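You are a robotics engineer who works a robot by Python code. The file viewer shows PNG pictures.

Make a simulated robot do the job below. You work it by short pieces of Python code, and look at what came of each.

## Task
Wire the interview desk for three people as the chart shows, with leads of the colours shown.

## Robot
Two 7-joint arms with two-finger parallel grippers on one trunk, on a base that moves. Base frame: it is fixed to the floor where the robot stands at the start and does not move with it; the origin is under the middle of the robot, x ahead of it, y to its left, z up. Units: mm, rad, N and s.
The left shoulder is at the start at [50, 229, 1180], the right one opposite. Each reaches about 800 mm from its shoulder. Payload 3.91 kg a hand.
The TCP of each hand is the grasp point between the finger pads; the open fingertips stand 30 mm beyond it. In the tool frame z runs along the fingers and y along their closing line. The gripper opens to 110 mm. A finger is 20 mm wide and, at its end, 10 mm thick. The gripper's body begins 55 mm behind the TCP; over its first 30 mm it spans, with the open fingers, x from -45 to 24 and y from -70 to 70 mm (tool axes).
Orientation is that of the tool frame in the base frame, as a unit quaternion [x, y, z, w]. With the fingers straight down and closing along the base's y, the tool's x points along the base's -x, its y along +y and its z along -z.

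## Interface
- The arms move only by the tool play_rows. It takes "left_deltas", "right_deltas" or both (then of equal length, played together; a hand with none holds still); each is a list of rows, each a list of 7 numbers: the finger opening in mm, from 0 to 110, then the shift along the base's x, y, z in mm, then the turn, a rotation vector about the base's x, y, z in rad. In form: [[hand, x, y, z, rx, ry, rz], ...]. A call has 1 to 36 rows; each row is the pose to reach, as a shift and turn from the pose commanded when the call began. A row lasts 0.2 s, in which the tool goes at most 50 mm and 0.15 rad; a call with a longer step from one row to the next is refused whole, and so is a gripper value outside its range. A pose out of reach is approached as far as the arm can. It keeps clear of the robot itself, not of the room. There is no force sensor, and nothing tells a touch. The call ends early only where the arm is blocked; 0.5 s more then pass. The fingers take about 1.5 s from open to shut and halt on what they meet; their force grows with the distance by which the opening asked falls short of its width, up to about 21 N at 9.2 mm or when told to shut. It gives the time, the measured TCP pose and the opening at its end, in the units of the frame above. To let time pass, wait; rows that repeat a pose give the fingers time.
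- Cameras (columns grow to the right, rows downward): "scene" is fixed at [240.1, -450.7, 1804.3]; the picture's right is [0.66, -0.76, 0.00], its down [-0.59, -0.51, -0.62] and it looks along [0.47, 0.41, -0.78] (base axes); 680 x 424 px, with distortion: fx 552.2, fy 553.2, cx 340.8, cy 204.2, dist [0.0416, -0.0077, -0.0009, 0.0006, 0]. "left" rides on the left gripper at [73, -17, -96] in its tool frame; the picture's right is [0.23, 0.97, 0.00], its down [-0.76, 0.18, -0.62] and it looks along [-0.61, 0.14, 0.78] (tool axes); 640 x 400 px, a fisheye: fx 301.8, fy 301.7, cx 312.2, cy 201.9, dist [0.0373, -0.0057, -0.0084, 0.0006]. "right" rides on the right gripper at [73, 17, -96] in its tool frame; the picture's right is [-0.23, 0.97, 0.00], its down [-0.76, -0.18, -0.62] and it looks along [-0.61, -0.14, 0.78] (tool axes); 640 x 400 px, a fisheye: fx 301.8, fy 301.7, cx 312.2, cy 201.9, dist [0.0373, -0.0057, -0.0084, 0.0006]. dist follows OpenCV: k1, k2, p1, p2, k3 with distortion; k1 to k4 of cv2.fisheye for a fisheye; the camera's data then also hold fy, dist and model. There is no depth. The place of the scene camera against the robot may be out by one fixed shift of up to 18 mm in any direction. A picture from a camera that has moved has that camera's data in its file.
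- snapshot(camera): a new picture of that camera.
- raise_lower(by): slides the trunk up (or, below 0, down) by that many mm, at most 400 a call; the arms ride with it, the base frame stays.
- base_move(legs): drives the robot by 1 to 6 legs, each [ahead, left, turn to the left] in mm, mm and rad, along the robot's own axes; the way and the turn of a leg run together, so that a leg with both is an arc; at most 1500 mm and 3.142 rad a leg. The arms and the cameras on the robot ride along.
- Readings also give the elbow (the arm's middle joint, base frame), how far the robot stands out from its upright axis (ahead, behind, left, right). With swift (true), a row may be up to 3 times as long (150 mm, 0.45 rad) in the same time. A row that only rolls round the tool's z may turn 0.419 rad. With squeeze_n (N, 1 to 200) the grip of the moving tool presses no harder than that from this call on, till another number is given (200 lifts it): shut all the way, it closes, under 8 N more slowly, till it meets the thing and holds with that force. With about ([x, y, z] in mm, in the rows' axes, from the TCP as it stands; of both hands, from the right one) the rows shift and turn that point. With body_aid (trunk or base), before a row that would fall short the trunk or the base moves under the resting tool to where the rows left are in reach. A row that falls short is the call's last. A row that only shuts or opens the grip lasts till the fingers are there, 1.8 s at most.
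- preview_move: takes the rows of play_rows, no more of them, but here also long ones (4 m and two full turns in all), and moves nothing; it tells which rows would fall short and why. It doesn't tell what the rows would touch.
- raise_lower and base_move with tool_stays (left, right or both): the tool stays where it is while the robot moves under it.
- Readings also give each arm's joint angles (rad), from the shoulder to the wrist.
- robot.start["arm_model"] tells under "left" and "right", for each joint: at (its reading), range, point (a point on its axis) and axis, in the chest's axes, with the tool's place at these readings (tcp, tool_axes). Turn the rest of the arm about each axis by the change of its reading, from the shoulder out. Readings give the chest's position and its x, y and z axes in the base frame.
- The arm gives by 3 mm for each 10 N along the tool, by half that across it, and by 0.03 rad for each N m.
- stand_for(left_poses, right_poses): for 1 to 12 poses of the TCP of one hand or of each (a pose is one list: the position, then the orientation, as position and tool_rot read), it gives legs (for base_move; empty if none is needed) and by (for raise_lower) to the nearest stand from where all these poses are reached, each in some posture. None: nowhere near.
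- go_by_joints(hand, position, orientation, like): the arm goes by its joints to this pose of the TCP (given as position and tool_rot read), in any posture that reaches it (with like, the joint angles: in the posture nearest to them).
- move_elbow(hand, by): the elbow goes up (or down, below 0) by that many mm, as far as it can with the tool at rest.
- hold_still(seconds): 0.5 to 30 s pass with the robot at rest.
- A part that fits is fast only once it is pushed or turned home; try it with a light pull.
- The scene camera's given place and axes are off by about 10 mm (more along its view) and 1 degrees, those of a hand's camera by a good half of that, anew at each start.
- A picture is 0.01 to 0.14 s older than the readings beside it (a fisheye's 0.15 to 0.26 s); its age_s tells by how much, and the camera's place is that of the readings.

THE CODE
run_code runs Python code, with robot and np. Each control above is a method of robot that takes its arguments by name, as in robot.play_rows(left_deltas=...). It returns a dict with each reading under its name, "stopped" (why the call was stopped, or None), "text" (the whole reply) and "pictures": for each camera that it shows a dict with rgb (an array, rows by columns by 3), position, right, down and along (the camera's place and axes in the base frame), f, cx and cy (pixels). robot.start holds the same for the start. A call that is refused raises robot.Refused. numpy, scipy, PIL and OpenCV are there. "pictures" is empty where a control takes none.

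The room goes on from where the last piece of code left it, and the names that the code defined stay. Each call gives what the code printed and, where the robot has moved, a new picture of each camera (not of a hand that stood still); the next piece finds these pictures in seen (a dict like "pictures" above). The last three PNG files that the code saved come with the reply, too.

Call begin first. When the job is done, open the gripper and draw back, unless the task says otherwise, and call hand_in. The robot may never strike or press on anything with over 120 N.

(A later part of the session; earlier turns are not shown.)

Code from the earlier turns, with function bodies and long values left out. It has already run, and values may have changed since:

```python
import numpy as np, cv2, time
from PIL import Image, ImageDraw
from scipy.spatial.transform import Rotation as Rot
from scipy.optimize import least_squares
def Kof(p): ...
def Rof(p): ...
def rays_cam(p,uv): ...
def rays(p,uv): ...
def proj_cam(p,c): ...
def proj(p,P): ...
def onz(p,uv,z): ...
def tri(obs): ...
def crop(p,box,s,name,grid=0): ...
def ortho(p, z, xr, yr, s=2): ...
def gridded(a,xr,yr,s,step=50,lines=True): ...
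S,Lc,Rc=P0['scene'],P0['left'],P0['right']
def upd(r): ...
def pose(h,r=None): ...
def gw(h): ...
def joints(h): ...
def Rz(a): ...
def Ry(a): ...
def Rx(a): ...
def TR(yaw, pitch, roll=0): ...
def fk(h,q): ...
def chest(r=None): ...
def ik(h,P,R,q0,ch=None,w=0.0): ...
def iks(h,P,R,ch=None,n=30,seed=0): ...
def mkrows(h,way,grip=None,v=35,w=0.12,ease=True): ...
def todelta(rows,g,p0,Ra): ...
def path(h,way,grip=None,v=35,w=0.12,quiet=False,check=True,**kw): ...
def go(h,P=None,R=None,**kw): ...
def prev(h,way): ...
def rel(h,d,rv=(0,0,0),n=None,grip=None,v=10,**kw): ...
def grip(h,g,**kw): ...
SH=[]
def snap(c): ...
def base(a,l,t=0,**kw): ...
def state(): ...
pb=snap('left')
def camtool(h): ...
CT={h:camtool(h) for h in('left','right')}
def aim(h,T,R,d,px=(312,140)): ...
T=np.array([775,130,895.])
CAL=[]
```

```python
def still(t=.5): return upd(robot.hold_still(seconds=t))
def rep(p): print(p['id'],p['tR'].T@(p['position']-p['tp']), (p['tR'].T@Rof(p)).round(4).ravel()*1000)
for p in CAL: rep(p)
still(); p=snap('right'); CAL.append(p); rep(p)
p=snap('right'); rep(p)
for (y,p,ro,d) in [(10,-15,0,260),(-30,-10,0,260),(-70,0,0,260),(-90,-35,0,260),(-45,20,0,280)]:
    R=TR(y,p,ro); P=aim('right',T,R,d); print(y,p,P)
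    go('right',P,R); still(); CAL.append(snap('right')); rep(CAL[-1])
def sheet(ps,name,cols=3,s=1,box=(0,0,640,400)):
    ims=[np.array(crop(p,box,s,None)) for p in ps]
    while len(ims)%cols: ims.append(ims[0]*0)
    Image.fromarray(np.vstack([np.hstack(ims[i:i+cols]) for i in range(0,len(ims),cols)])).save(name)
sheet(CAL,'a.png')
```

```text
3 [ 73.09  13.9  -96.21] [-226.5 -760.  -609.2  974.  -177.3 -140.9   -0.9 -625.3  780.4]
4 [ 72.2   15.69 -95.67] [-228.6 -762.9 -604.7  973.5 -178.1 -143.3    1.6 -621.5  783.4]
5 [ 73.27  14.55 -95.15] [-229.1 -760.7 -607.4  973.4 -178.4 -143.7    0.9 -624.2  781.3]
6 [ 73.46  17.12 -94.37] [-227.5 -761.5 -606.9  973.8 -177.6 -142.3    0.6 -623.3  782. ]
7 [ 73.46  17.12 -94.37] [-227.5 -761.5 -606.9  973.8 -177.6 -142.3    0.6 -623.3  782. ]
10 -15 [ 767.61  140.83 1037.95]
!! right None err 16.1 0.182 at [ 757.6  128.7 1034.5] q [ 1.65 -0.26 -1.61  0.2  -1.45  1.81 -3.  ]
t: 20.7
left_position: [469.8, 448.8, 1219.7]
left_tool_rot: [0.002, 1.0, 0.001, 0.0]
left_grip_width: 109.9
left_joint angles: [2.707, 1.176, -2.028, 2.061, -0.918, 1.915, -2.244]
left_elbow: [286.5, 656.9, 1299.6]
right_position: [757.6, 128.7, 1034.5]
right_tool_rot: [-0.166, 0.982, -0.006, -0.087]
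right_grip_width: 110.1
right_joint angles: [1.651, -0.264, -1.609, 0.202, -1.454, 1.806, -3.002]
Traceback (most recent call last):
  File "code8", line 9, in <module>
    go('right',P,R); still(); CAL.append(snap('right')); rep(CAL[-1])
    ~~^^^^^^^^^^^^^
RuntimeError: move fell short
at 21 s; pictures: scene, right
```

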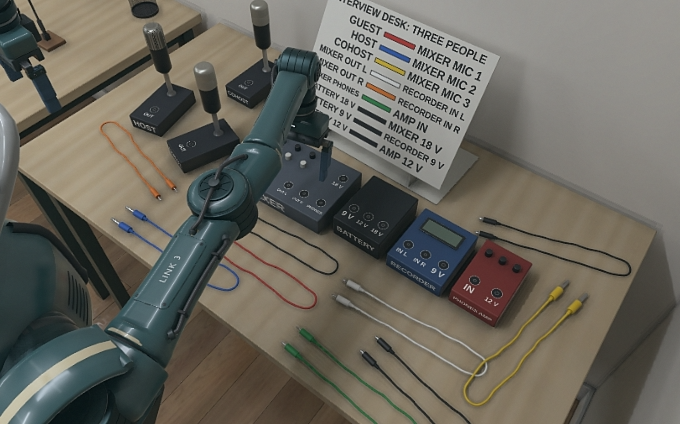

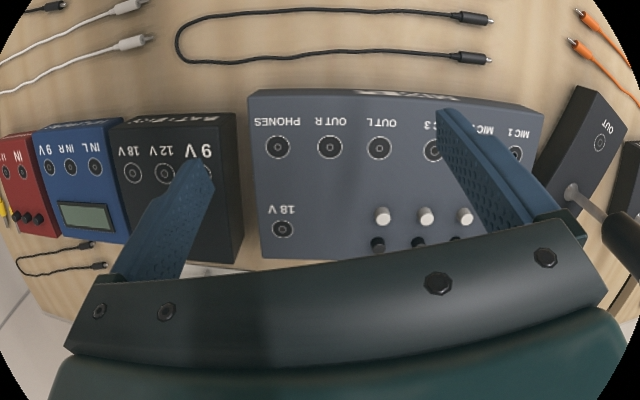

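```python
still(); CAL.append(snap('right')); rep(CAL[-1])
r=prev('right',[([700,100,1040],TR(-30,5))]); print({k:v for k,v in r.items() if k!='text'})
r=prev('right',[([700,100,1040],TR(-30,5)),([900,100,1040],None)]); print({k:v for k,v in r.items() if k!='text'})
```

```text
8 [ 73.02  16.9  -96.06] [-229.4 -763.  -604.3  973.3 -178.7 -143.8    1.7 -621.1  783.7]
every row is in reach
{'stopped': None, 'every row is in reach': '', 'pictures': {}}
right hand would fall short: row 5 (row 5: the arm is stretched; short by 85.0 mm and 0.0 rad; no clear posture reaches the last pose from here; it does with the base 200.0 mm ahead and 0.0 to the left; with body_aid the robot looks for a place from which the rows are in reach)
{'stopped': None, 'right hand would fall short': 'row 5 (row 5: the arm is stretched; short by 85.0 mm and 0.0 rad; no clear posture reaches the last pose from here; it does with the base 200.0 mm ahead and 0.0 to the left; with body_aid the robot looks for a place from which the rows are in reach)', 'pictures': {}}
at 21 s; pictures: scene
```

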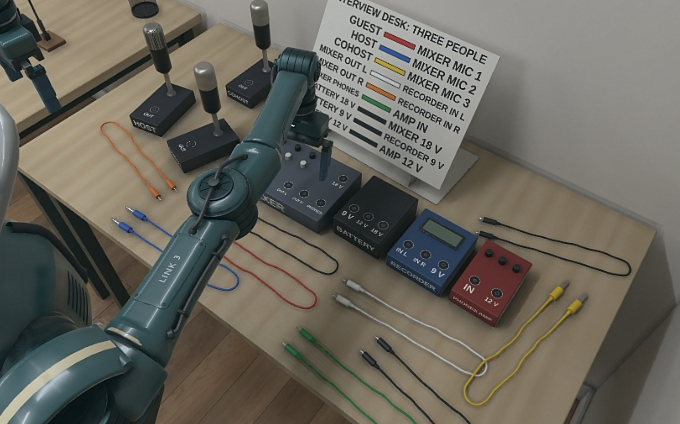

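```python
lib3=r'''
def ok(h,way,show=True):
    rows,g=mkrows(h,way,None,100,.3,False); p0,Ra=pose(h)
    r=robot.preview_move(**{h+'_deltas':todelta(rows[:36],g,p0,Ra)})
    good='every row is in reach' in r['text']
    if not good and show: print('PREVIEW',len(rows),r['text'])
    return good
def mv(h,way,**kw):
    if not ok(h,way): raise RuntimeError('preview says short')
    return path(h,way,**kw)
def go(h,P=None,R=None,**kw): return mv(h,[(P,R)],**kw)
def still(t=.5): return upd(robot.hold_still(seconds=t))
def sheet(ps,name,cols=3,s=1,box=(0,0,640,400)):
    ims=[np.array(crop(p,box,s,None)) for p in ps]
    while len(ims)%cols: ims.append(ims[0]*0)
    Image.fromarray(np.vstack([np.hstack(ims[i:i+cols]) for i in range(0,len(ims),cols)])).save(name)
'''
open('lib3.py','w').write(lib3); exec(lib3)
for h in CT: CT[h]=(np.array([73,17. if h=='right' else -17.,-96]),CT[h][1])
for (P,y,p,ro) in [([690,120,1020],-20,10,0),([700,150,1030],-55,10,0),([720,90,1020],-90,-25,0),([690,40,1000],-90,-45,0),([680,0,1020],-30,0,0),([680,-60,990],0,40,0),([680,-200,1020],0,10,0)]:
    R=TR(y,p,ro)
    if not ok('right',[(P,R)]): continue
    go('right',P,R); still(); CAL.append(snap('right')); rep(CAL[-1])
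sheet(CAL,'a.png')
```

```text
right at [ 689.4  122.5 1020.2] err [-0.6  2.5  0.2] 0.0041 grip 110.1 q [ 1.68  0.25 -1.62  1.42 -1.64  1.55 -1.62]
9 [ 72.36  14.05 -96.44] [-228.5 -759.5 -609.   973.5 -179.1 -142.    -1.2 -625.3  780.3]
right at [ 699.7  147.6 1030.4] err [-0.3 -2.4  0.4] 0.0062 grip 110.1 q [ 1.69  0.08 -1.63  1.19 -1.6   1.66 -1.08]
10 [ 71.46  17.21 -96.06] [-226.7 -761.5 -607.2  974.  -177.9 -140.5   -1.  -623.2  782. ]
right at [ 721.4   90.9 1020.1] err [1.4 0.9 0.1] 0.0032 grip 110.1 q [ 1.49  0.45 -1.39  1.31 -1.39  1.37 -0.75]
11 [ 71.35  15.73 -96.45] [-226.7 -761.9 -606.7  974.  -176.6 -142.2    1.2 -623.1  782.1]
right at [ 689.3   39.7 1000.6] err [-0.7 -0.3  0.6] 0.0037 grip 110.1 q [ 1.25  0.74 -1.23  1.51 -1.2   1.18 -0.95]
12 [ 70.82  16.87 -95.57] [-229.6 -762.6 -604.7  973.3 -180.5 -141.9   -0.9 -621.1  783.7]
right at [ 679.6   -0.1 1019.7] err [-0.4 -0.1 -0.3] 0.0026 grip 110.1 q [ 1.58  0.58 -1.48  1.53 -1.56  1.67 -1.67]
13 [ 72.69  14.86 -96.14] [-227.5 -760.8 -607.8  973.8 -178.5 -141.1   -1.1 -623.9  781.5]
right at [679.4 -60.  990.5] err [-0.6  0.   0.5] 0.0061 grip 110.1 q [ 1.5   0.96 -1.62  2.09 -2.33  1.24 -1.86]
14 [ 72.68  16.97 -94.68] [-227.6 -762.9 -605.1  973.8 -177.2 -142.8    1.8 -621.7  783.2]
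right at [ 679.9 -199.4 1020.3] err [-0.1  0.6  0.3] 0.0118 grip 110.1 q [ 1.61  1.08 -1.55  1.64 -1.63  1.48 -2.58]
15 [ 71.74  15.65 -95.42] [-229.3 -761.9 -605.8  973.4 -178.4 -144.     1.6 -622.7  782.5]
at 41 s; pictures: scene, right, a.png
```

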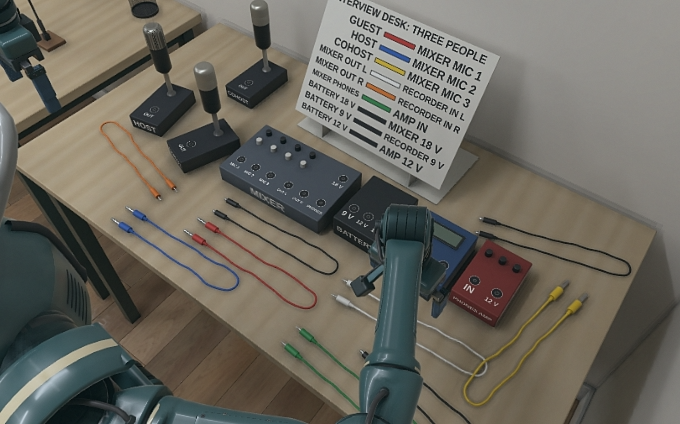

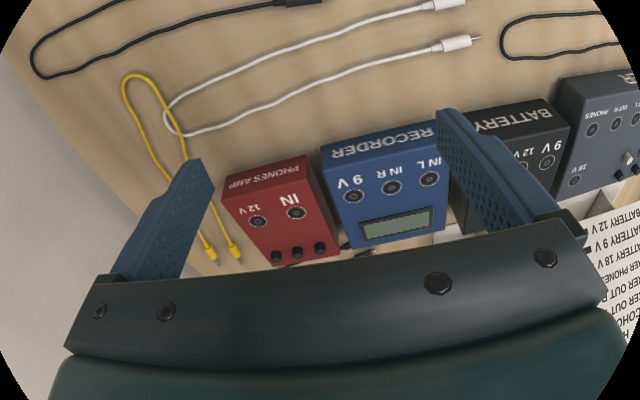

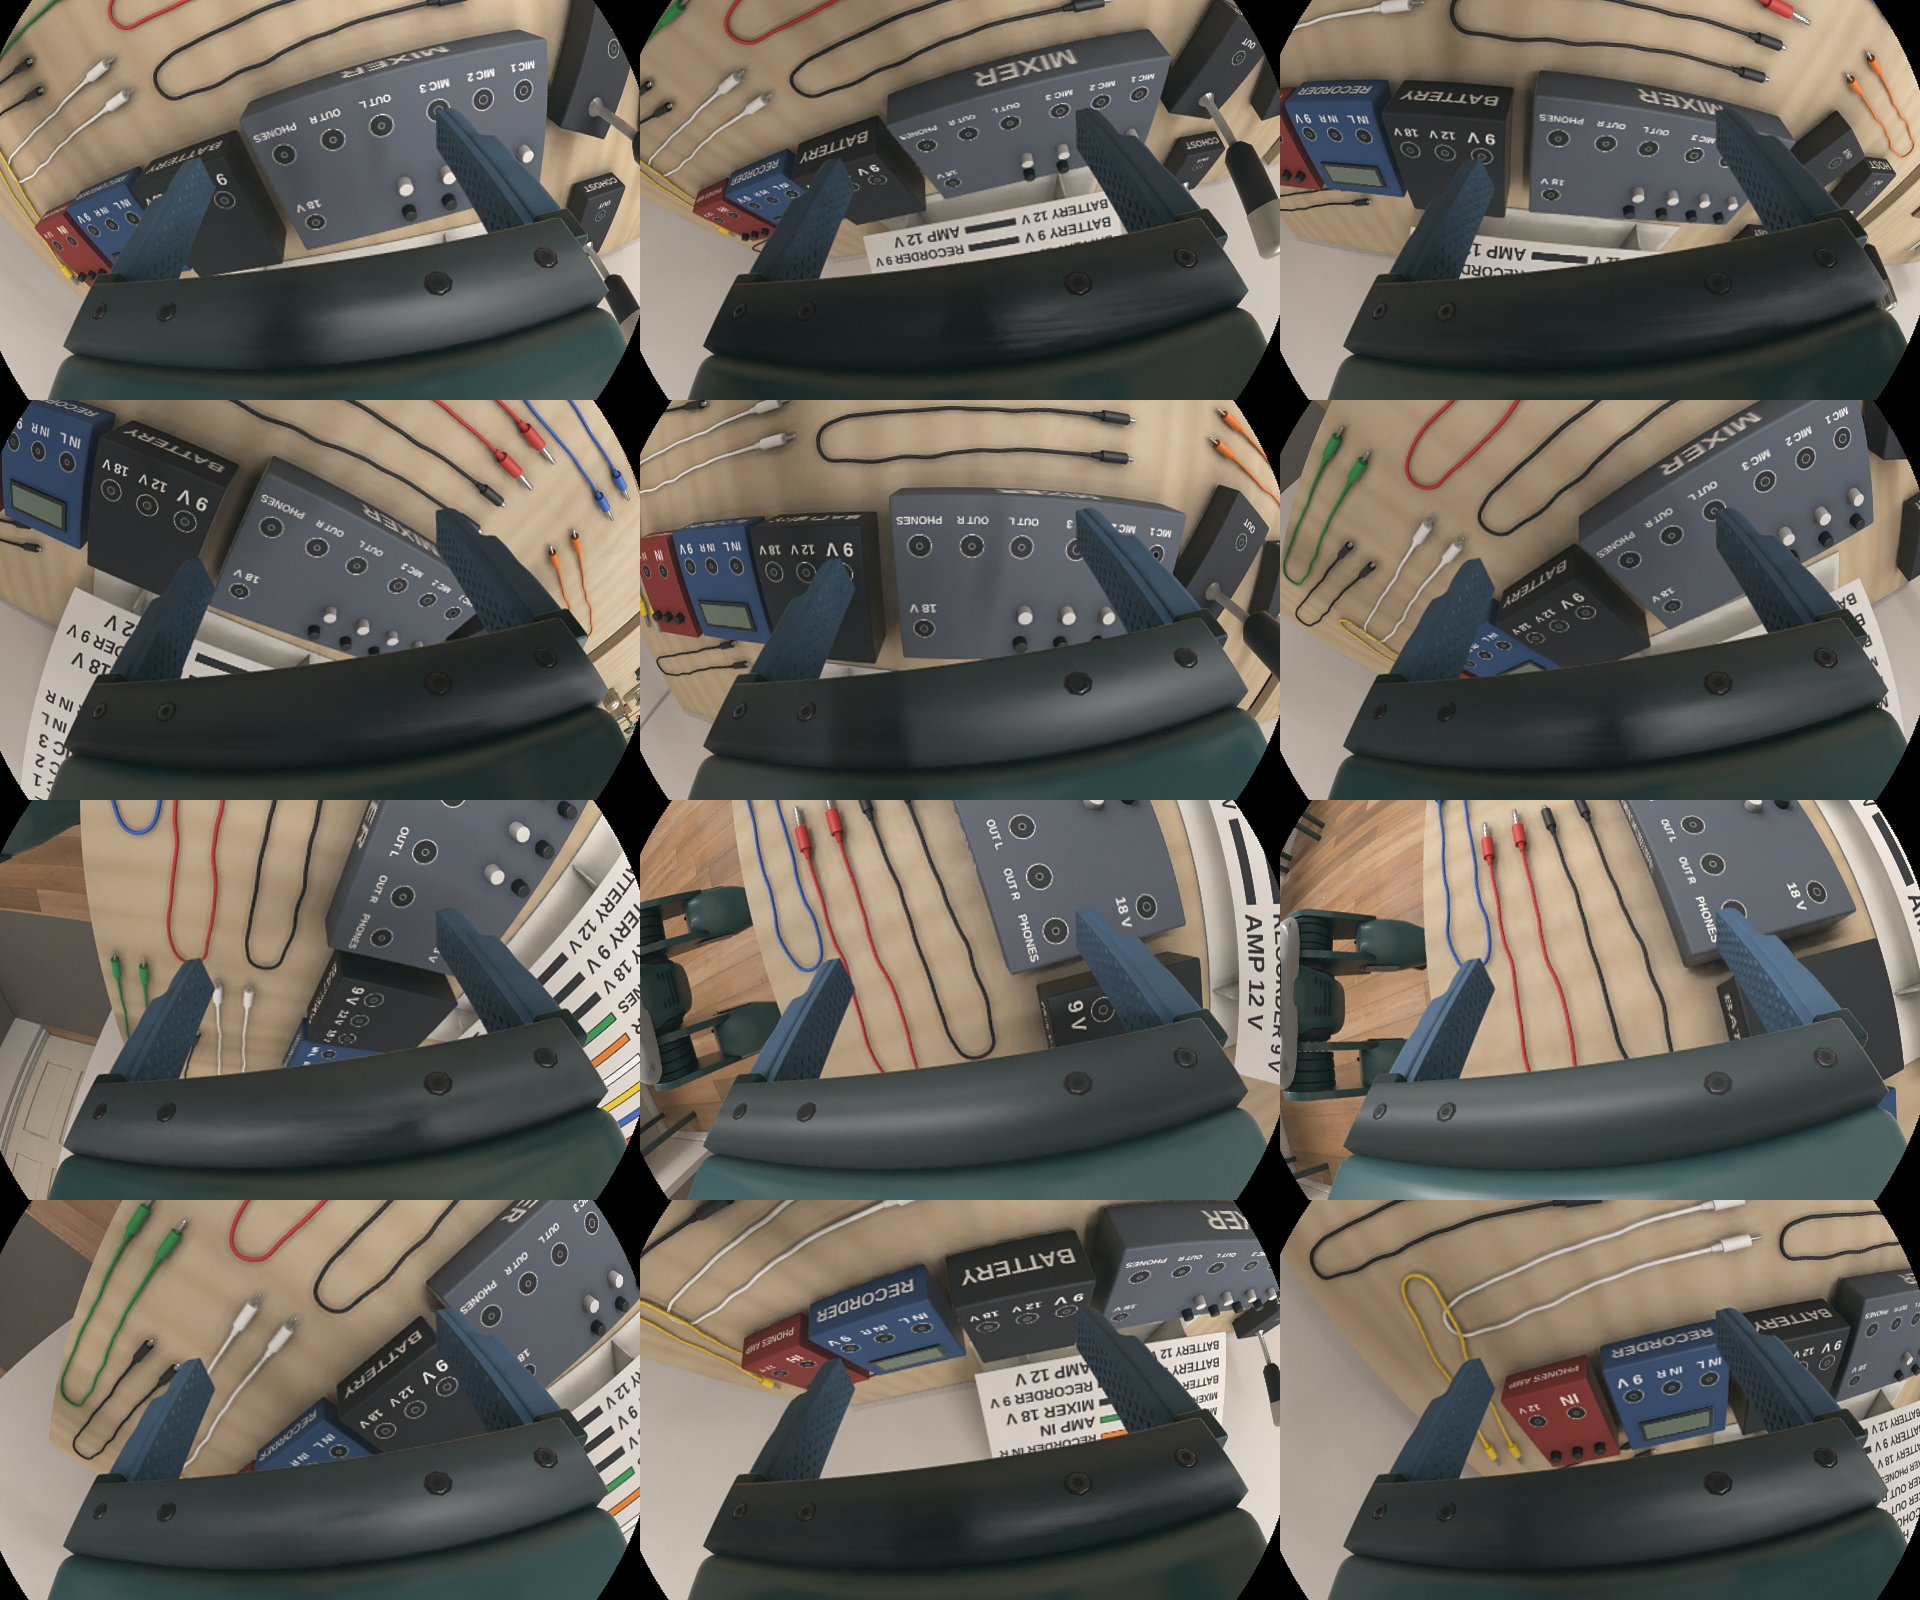

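```python
man={0:dict(PH=(284,154),OR=(333,139),OL=(382,125),M3=(438,110),M2=(483,99),M1=(523,90),M18=(316,221),B9=(225,200),GU=(613,48),CO=(600,215)),
1:dict(PH=(286,145),OR=(328,133),OL=(370,123),M3=(420,110),M2=(461,101),M1=(499,94),M18=(313,183),GU=(594,58),CO=(555,168)),
2:dict(PH=(278,138),OR=(326,143),OL=(368,148),M3=(414,155),M18=(271,195),B18=(130,149),B12=(165,152),B9=(201,155),RL=(83,135),RR=(54,134),R9=(29,133)),
3:dict(PH=(270,127),OR=(316,147),OL=(356,165),M3=(398,185),M2=(427,200),M1=(452,212),M18=(238,191),B18=(110,90),B12=(147,105),B9=(184,121),RL=(66,62),RR=(37,51)),
4:dict(PH=(279,145),OR=(331,145),OL=(381,147),M18=(284,227),B18=(133,172),B12=(165,172),RL=(96,166),RR=(72,166),R9=(51,166),GU=(600,141),AI=(23,171),A12=(6,171)),
5:dict(PH=(349,159),OR=(392,135),OL=(435,110),M3=(485,81),M2=(525,58),M1=(562,38),M18=(393,205),B9=(307,217),B12=(280,227),B18=(256,238)),
6:dict(PH=(381,137),OR=(403,96),OL=(425,51),B9=(374,199),B12=(361,220),B18=(347,238)),
7:dict(PH=(415,131),OR=(399,76),OL=(382,26),M18=(505,107),B9=(463,209)),
8:dict(OR=(433,63),OL=(412,24),M18=(536,90)),
9:dict(PH=(491,115),OR=(528,82),OL=(560,53),M3=(591,22),B9=(447,186),B12=(415,209),B18=(385,230),RL=(339,251)),
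10:dict(PH=(499,76),OR=(541,71),OL=(576,66),B9=(426,111),B12=(387,118),B18=(348,126),RL=(282,128),RR=(244,138),R9=(208,147),AI=(161,171),A12=(133,179)),
11:dict(RL=(429,179),RR=(392,187),R9=(353,196),AI=(296,212),A12=(258,221),B9=(547,161),PH=(592,129),OR=(616,124),M18=(574,180))}
names=sorted({k for d in man.values() for k in d})
SK={n:tri([(CAL[i],d[n]) for i,d in man.items() if n in d])[0] for n in names}
lib4=r'''
def nomtool(p):
    # tool pose of a picture: mean of the TCP reading and of the camera's stated place
    ct,cR=CT0[p['cam']]; R2=Rof(p)@cR.T; R=Rot.from_matrix([p['tR'],R2]).mean().as_matrix()
    return .5*(p['tp']+p['position']-R@ct),R
def campic(p,tp=None,tR=None):
    if tp is None: tp,tR=nomtool(p)
    ct,cR=HE[p['cam']]; q=dict(p); R=tR@cR
    q['position']=tp+tR@ct; q['right'],q['down'],q['along']=R.T; q['tp'],q['tR']=tp,tR; return q
def patch(p,C,half,s):
    return ortho(p,C[2],(C[0]-half,C[0]+half),(C[1]-half,C[1]+half),s)
def ringfind(p,C,rad=11.5,search=4,s=5):
    half=rad+3+search; a=patch(p,C,half,s).astype(np.float32); g=a.min(2)
    n=int(2*(rad+3)*s); yy,xx=np.mgrid[:n,:n]-(n-1)/2; r=np.hypot(xx,yy)/s
    res=max(.6,np.linalg.norm(C-p['position'])/p['f']*.8)
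    t=np.exp(-.5*((r-rad)/res)**2).astype(np.float32); m=((r>rad-2.5)&(r<rad+2.5)).astype(np.float32)
    t=(t-(t*m).sum()/m.sum())*m
    c=cv2.matchTemplate(g,t,cv2.TM_CCORR); i,j=np.unravel_index(c.argmax(),c.shape)
    if not(0<i<c.shape[0]-1 and 0<j<c.shape[1]-1): return None,0
    di=.5*(c[i-1,j]-c[i+1,j])/(c[i-1,j]-2*c[i,j]+c[i+1,j]); dj=.5*(c[i,j-1]-c[i,j+1])/(c[i,j-1]-2*c[i,j]+c[i,j+1])
    w=g[i:i+n,j:j+n]; w=(w-(w*m).sum()/m.sum())*m; ncc=(w*t).sum()/np.sqrt((w*w).sum()*(t*t).sum()+1e-9)
    return np.array([C[0]+half-(i+di+n/2)/s,C[1]+half-(j+dj+n/2)/s,C[2]]),ncc
'''
open('lib4.py','w').write(lib4); exec(lib4)
def nomR(h):
    sg=1 if h=='right' else -1
    return Rot.from_matrix([p['tR'].T@Rof(p) for p in SH if p['cam']==h]).mean().as_matrix()
CT0={h:(np.array([73,17. if h=='right' else -17.,-96]),nomR(h)) for h in('left','right')}
CT0['right']=(np.mean([p['tR'].T@(p['position']-p['tp']) for p in CAL],0),CT0['right'][1])
HE=dict(CT0)
def BA(pics,obs,pts,h='right',sp=.7,sr=.0015,spx=.4,fixpts=()):
    nm=[n for n in pts if n not in fixpts]; N=len(pics); T0=[nomtool(p) for p in pics]; c0,r0=CT0[h]
    def unpack(x):
        he=(c0+x[:3],Rot.from_rotvec(x[3:6]).as_matrix()@r0)
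        Ts=[(T0[i][0]+x[6+6*i:9+6*i],Rot.from_rotvec(x[9+6*i:12+6*i]).as_matrix()@T0[i][1]) for i in range(N)]
        X=dict(pts); X.update({n:x[6+6*N+3*k:9+6*N+3*k] for k,n in enumerate(nm)}); return he,Ts,X
    def f(x,only=False):
        he,Ts,X=unpack(x); e=[]
        for i,d in obs.items():
            if not d: continue
            R=Ts[i][1]@he[1]; o=Ts[i][0]+Ts[i][1]@he[0]
            e.append((proj_cam(pics[i],(np.array([X[n] for n in d])-o)@R)-np.array(list(d.values()))).ravel()/spx)
        if only: return np.concatenate(e)*spx
        e.append(x[:3]/6);e.append(x[3:6]/.015); e.append((x[6:6+6*N].reshape(N,6)/np.r_[[sp]*3,[sr]*3]).ravel())
        return np.concatenate(e)
    x0=np.r_[np.zeros(6+6*N),np.array([pts[n] for n in nm]).ravel()]
    s=least_squares(f,x0,loss='soft_l1',x_scale='jac'); cov=np.linalg.inv(s.jac.T@s.jac)
    print('rms px',np.sqrt((f(s.x,True)**2).mean()),'he',s.x[:3],np.degrees(s.x[3:6]),'sd',np.sqrt(np.diag(cov))[:3],np.degrees(np.sqrt(np.diag(cov))[3:6]))
    d=s.x[6:6+6*N].reshape(N,6); print('pose corr rms',d[:,:3].std(0),d[:,3:].std(0)*1000)
    return unpack(s.x)
he,Ts,SK=BA(CAL,man,SK,spx=.8); HE['right']=he
for n in SK: print(n,SK[n])
CP=[campic(p,*t) for p,t in zip(CAL,Ts)]
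ims=[patch(CP[i],SK[n],18,8) for i,n in [(7,'OR'),(7,'M18'),(0,'M2'),(3,'B12'),(11,'RR'),(11,'AI')]]
Image.fromarray(np.hstack(ims)).save('a.png')
```

```text
rms px 0.7316139371960962 he [-8.11 -2.15  4.15] [0.5  0.22 0.22] sd [0.94 0.9  1.19] [0.16 0.18 0.2 ]
pose corr rms [0.65 0.52 0.31] [0.46 0.24 0.68]
A12 [ 845.4  -299.46  888.2 ]
AI [ 843.52 -254.33  886.59]
B12 [822.3   -6.96 899.47]
B18 [824.41 -43.75 899.63]
B9 [819.79  29.7  899.57]
CO [960.2  501.06 892.18]
GU [727.71 447.65 884.52]
M1 [766.64 320.39 890.67]
M18 [873.98 107.23 890.35]
M2 [771.33 278.41 890.02]
M3 [775.58 235.6  890.43]
OL [781.38 185.34 889.89]
OR [785.82 142.53 890.2 ]
PH [790.39  97.64 889.93]
R9 [ 836.4  -189.71  881.99]
RL [ 829.69 -106.77  884.03]
RR [ 832.52 -147.32  883.86]
at 41 s; pictures: a.png
```

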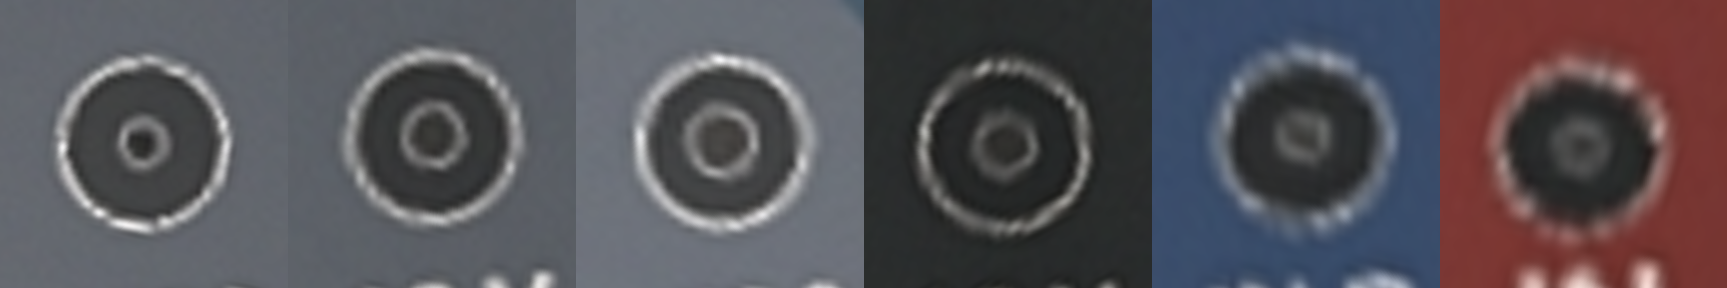

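```python
for it in range(2):
    obs={}
    for i,d in man.items():
        obs[i]={}
        for n in d:
            X,q=ringfind(CP[i],SK[n],10.4,3)
            if X is not None and q>.55: obs[i][n]=proj(CP[i],X)[0]
    print({i:len(d) for i,d in obs.items()})
    cnt={n:sum(n in d for d in obs.values()) for n in SK}
    for i,d in man.items():
        for n in d:
            if cnt[n]<2 and n not in obs[i]: obs[i][n]=d[n]
    he,Ts,SK=BA(CAL,obs,SK,spx=.25); HE['right']=he
    CP=[campic(p,*t) for p,t in zip(CAL,Ts)]
for n in SK: print(n,SK[n],cnt[n])
for i,d in obs.items(): print(i,{n:tuple((proj(CP[i],SK[n])[0]-d[n]).round(1).tolist()) for n in d})
print(HE['right'])
```

```text
{0: 9, 1: 6, 2: 11, 3: 12, 4: 10, 5: 10, 6: 6, 7: 5, 8: 3, 9: 8, 10: 9, 11: 9}
rms px 0.7108092745955356 he [-7.25 -1.97  3.63] [0.53 0.1  0.16] sd [0.57 0.6  1.05] [0.1  0.09 0.15]
pose corr rms [0.62 0.54 0.35] [0.79 0.35 0.71]
{0: 10, 1: 6, 2: 11, 3: 12, 4: 12, 5: 10, 6: 6, 7: 5, 8: 3, 9: 8, 10: 9, 11: 8}
rms px 0.060891175372679414 he [-7.21 -1.94  3.54] [ 0.62  0.07 -0.11] sd [0.57 0.6  1.  ] [0.1  0.1  0.11]
pose corr rms [0.32 0.44 0.33] [0.48 0.33 0.59]
A12 [ 850.74 -300.45  884.77] 2
AI [ 847.22 -253.57  884.86] 2
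B12 [823.    -7.02 900.02] 7
B18 [825.64 -43.9  900.09] 7
B9 [820.24  29.9  900.02] 9
CO [959.69 504.64 891.3 ] 1
GU [725.77 452.74 883.31] 2
M1 [765.65 321.75 890.33] 4
M18 [875.53 107.68 889.89] 7
M2 [770.5  279.03 890.25] 4
M3 [775.43 236.35 890.11] 6
OL [781.09 185.59 890.16] 11
OR [785.92 142.88 890.15] 12
PH [790.98  98.15 890.11] 11
R9 [ 836.45 -188.22  884.98] 4
RL [ 830.35 -106.6   884.95] 6
RR [ 833.43 -147.45  884.98] 5
0 {'PH': (-0.0, -0.0), 'OR': (0.0, -0.0), 'OL': (-0.1, -0.0), 'M3': (0.0, 0.0), 'M2': (0.0, -0.0), 'M1': (0.1, -0.0), 'M18': (0.1, 0.1), 'B9': (0.0, 0.0), 'GU': (-0.0, -0.0), 'CO': (-0.4, -0.0)}
1 {'PH': (0.0, -0.0), 'OR': (0.0, 0.0), 'OL': (-0.1, -0.1), 'M3': (-0.0, 0.0), 'M2': (-0.1, -0.0), 'M1': (-0.1, 0.0), 'CO': (0.5, 0.1)}
2 {'PH': (-0.0, 0.1), 'OR': (-0.0, -0.0), 'OL': (0.0, 0.1), 'M3': (-0.1, -0.0), 'M18': (0.1, 0.0), 'B18': (0.0, -0.0), 'B12': (0.0, -0.0), 'B9': (0.1, 0.0), 'RL': (0.0, -0.0), 'RR': (-0.0, -0.0), 'R9': (0.0, -0.0)}
3 {'PH': (-0.0, -0.0), 'OR': (-0.0, -0.0), 'OL': (0.0, 0.0), 'M3': (0.1, -0.0), 'M2': (-0.0, 0.0), 'M1': (-0.1, -0.0), 'M18': (0.1, -0.1), 'B18': (-0.0, -0.0), 'B12': (-0.1, 0.0), 'B9': (0.0, -0.0), 'RL': (0.0, 0.0), 'RR': (-0.0, 0.1)}
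4 {'PH': (0.0, -0.1), 'OR': (0.0, 0.1), 'OL': (0.0, 0.1), 'M18': (0.1, -0.0), 'B18': (-0.1, 0.0), 'B12': (-0.1, -0.1), 'RL': (0.0, -0.1), 'RR': (0.0, 0.0), 'R9': (-0.0, 0.0), 'GU': (0.0, 0.0), 'AI': (-0.0, 0.0), 'A12': (-0.0, 0.0)}
5 {'PH': (-0.0, -0.0), 'OR': (-0.0, -0.0), 'OL': (-0.1, 0.0), 'M3': (0.0, 0.0), 'M2': (0.0, -0.0), 'M1': (0.0, -0.0), 'M18': (-0.0, 0.1), 'B9': (0.0, -0.0), 'B12': (0.1, -0.0), 'B18': (0.0, 0.0)}
6 {'PH': (0.0, 0.0), 'OR': (-0.0, 0.0), 'OL': (-0.0, -0.1), 'B9': (0.1, -0.0), 'B12': (-0.0, -0.0), 'B18': (0.0, 0.0)}
7 {'PH': (0.1, -0.0), 'OR': (0.0, -0.0), 'OL': (0.0, -0.0), 'M18': (-0.1, 0.0), 'B9': (-0.1, 0.0)}
8 {'OR': (-0.0, -0.0), 'OL': (-0.0, -0.1), 'M18': (0.1, 0.1)}
9 {'PH': (-0.0, -0.0), 'OR': (0.0, -0.0), 'OL': (-0.0, -0.0), 'M3': (-0.0, -0.0), 'B9': (-0.0, -0.0), 'B12': (0.0, 0.0), 'B18': (0.0, 0.0), 'RL': (0.1, 0.1)}
10 {'PH': (0.1, -0.0), 'OR': (-0.0, 0.0), 'OL': (-0.1, 0.0), 'B9': (0.0, 0.0), 'B12': (0.0, -0.0), 'B18': (0.0, -0.1), 'RL': (-0.0, -0.0), 'RR': (-0.0, 0.0), 'R9': (-0.1, -0.0)}
11 {'RL': (-0.0, 0.0), 'RR': (0.0, -0.1), 'R9': (0.0, 0.0), 'AI': (0.0, -0.0), 'A12': (0.0, -0.0), 'B9': (-0.1, 0.0), 'PH': (-0.0, -0.0), 'OR': (0.0, -0.0)}
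(array([ 65.14,  13.85, -92.15]), array([[-0.23, -0.76, -0.61],
       [ 0.97, -0.17, -0.15],
       [ 0.01, -0.62,  0.78]]))
at 41 s; pictures: none, as the robot has not moved
```

```python
go('right',[480,-200,1150],TR(0,0))
Sp=snap('scene')
sm=dict(M1=(722,478),M2=(766,501),M3=(812,525),OL=(864,555),OR=(911,580),PH=(962,607),M18=(1029,536),B9=(1061,625),B12=(1104,650),B18=(1149,676),RL=(1225,734),RR=(1276,764),R9=(1330,795),AI=(1423,841),A12=(1490,880),GU=(573,431),CO=(746,247))
sm={k:(np.array(v)+.5)/3-.5 for k,v in sm.items()}
def pnp(p,o,X,sp=30,sr=.03,spx=.3):
    R_=Rof(p)
    def mk(x):
        q=dict(p); q['position']=p['position']+x[:3]; q['right'],q['down'],q['along']=(Rot.from_rotvec(x[3:]).as_matrix()@R_).T; return q
    f=lambda x: np.r_[((proj(mk(x),[X[n] for n in o])-np.array(list(o.values())))/spx).ravel(),x[:3]/sp,x[3:]/sr]
    s=least_squares(f,np.zeros(6),loss='soft_l1',x_scale='jac'); return mk(s.x),s.x,np.sqrt((f(s.x)[:-6]**2).mean())*spx
SC,x,e=pnp(Sp,sm,SK); print(x,e)
def scene():
    p=snap('scene')
    for k in('position','right','down','along'): p[k]=SC[k]
    return p
Sp=scene()
Lp=campic(snap('left'))
crop(Sp,(80,0,340,200),6,'a.png',20)
xr=(400,1150);yr=(-550,800)
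gridded(ortho(Sp,853,xr,yr,1.4),xr,yr,1.4).save('o.png')
```

```text
right at [ 480.4 -200.5 1149. ] err [ 0.4 -0.5 -1. ] 0.006 grip 110.1 q [ 1.86  1.42 -1.29  2.14 -1.21  2.01 -2.33]
[29.54 27.45 15.23  0.    0.01  0.  ] 0.21722923857368745
at 43 s; pictures: scene, right, a.png, o.png
```

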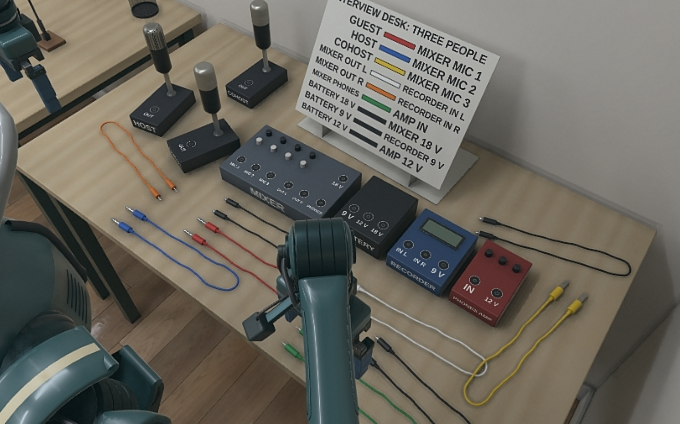

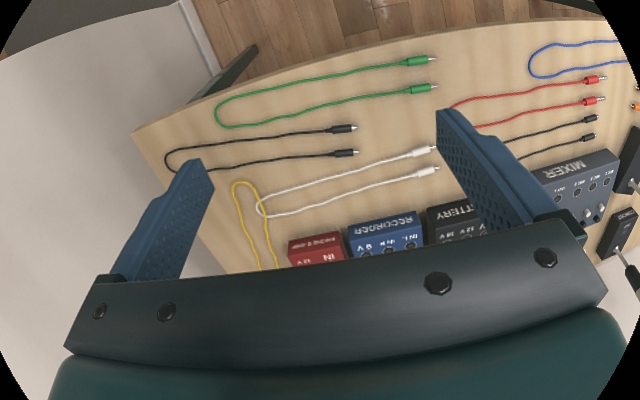

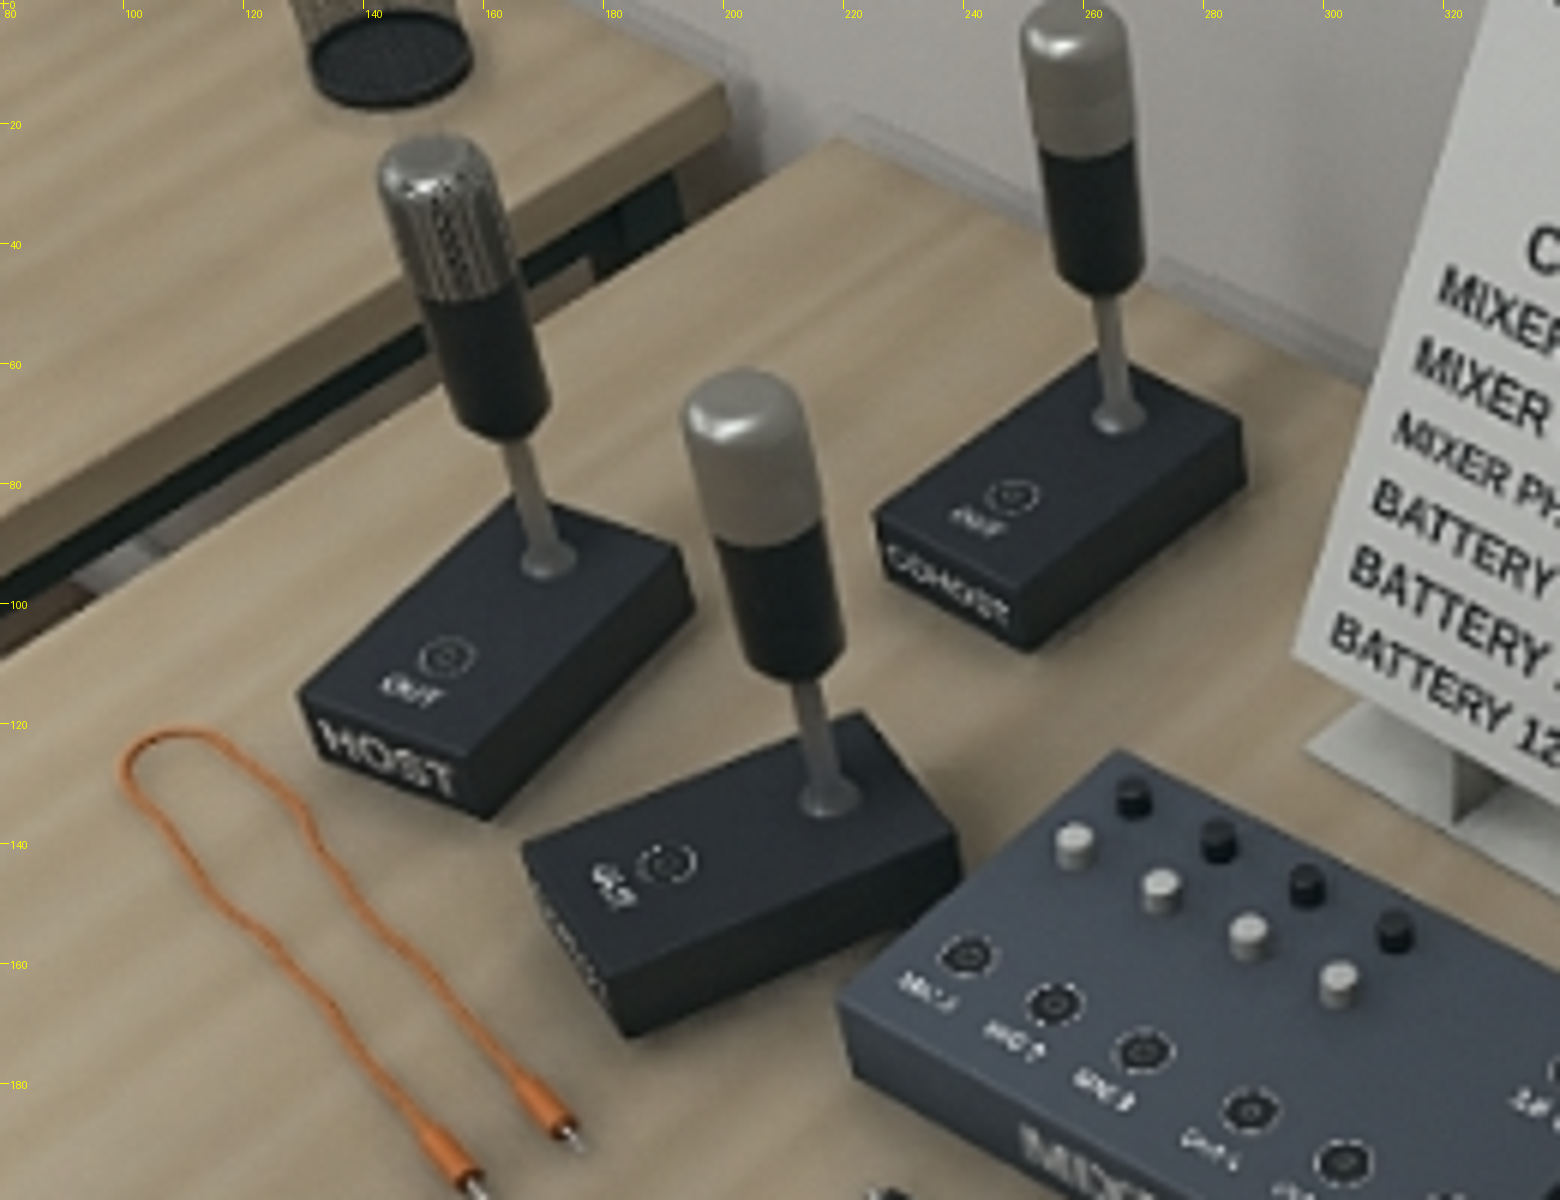

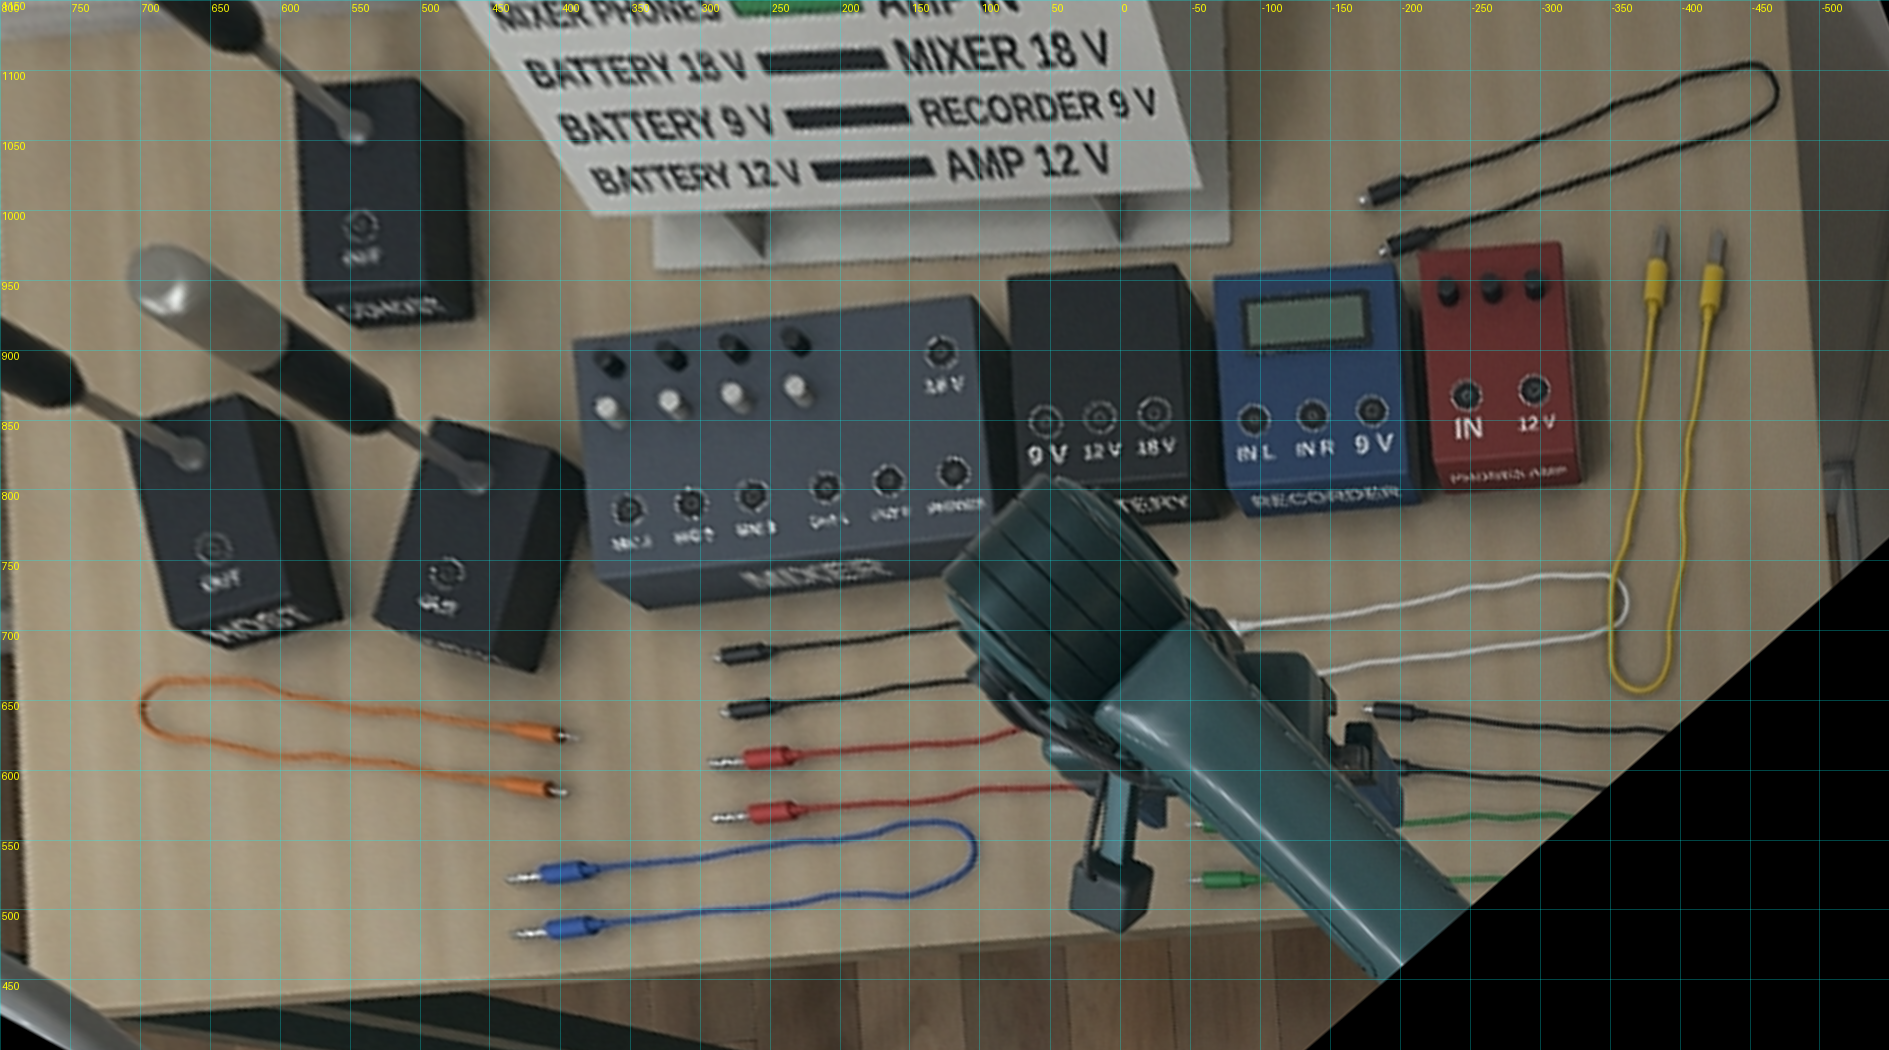

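```python
for n,b,t in [('GU',(217.7,132.5),(203,66)),('HO',(171,92.5),(151.5,26)),('CO',(266,69),(258.3,3))]:
    B=onz(Sp,b,886); zs=np.arange(900,1200,1.); uv=proj(Sp,np.c_[np.full(300,B[0]),np.full(300,B[1]),zs]); k=np.linalg.norm(uv-t,axis=1).argmin(); print(n,B,zs[k],uv[k])
SK['HO']=onz(Sp,(154,108.8),885); print(SK['HO'],onz(Sp,sm['GU'],885),onz(Sp,sm['CO'],885))
print('chart',onz(Sp,[(892/3,375/3),(1312/3,612/3),(1436/3,473/3)],853))
CL=[]
for (P,y,p,ro) in [([600,540,1060],0,15,0),([610,420,1050],30,10,0),([660,230,1020],0,5,0),([680,200,1020],-35,0,0),([690,220,1020],45,10,0),([690,200,1040],80,-15,0),([640,200,990],0,35,0),([560,400,1150],0,0,0)]:
    R=TR(y,p,ro)
    if not ok('left',[(P,R)]): continue
    go('left',P,R); still(); CL.append(snap('left'))
sheet(CL,'a.png')
```

```text
GU [789.95 429.61 886.  ] 1079.0 [200.85  66.43]
HO [807.66 628.34 886.  ] 1077.0 [149.66  26.64]
CO [1031.77  513.37  886.  ] 1077.0 [256.74   3.33]
[742.24 612.52 885.  ] [724.99 451.09 885.  ] [965.61 511.08 885.  ]
chart [[ 956.55  329.09  853.  ]
 [ 978.46  -80.93  853.  ]
 [1156.98  -74.31  853.  ]]
left at [ 600.2  540.3 1059.7] err [ 0.2  0.3 -0.3] 0.003 grip 109.9 q [ 2.26  1.38 -2.13  1.96 -1.55  1.41 -2.58]
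left at [ 608.5  419.3 1050.5] err [-1.5 -0.7  0.5] 0.0038 grip 109.9 q [ 2.14  0.98 -2.07  1.99 -1.47  1.42 -1.68]
left at [ 661.7  229.9 1020.4] err [ 1.7 -0.1  0.4] 0.0083 grip 109.9 q [ 1.92  0.4  -1.94  1.61 -1.33  1.31 -2.01]
left at [ 680.8  200.5 1019.2] err [ 0.8  0.5 -0.8] 0.0078 grip 109.9 q [ 1.83  0.29 -1.85  1.38 -1.28  1.42 -2.71]
left at [ 688.1  220.6 1021.2] err [-1.9  0.6  1.2] 0.0038 grip 109.9 q [ 1.95  0.25 -2.02  1.45 -1.32  1.34 -1.26]
left at [ 690.5  199.6 1039. ] err [ 0.5 -0.4 -1. ] 0.0023 grip 109.9 q [ 1.87  0.37 -1.91  1.36 -1.04  1.25 -0.87]
left at [639.2 199.4 991. ] err [-0.8 -0.6  1. ] 0.0043 grip 109.9 q [ 2.07  0.27 -2.2   2.01 -1.99  1.04 -1.25]
left at [ 560.5  399.7 1149.9] err [ 0.5 -0.3 -0.1] 0.0113 grip 109.9 q [ 2.45  0.94 -2.13  1.94 -1.04  1.58 -2.27]
at 68 s; pictures: scene, left, a.png
```

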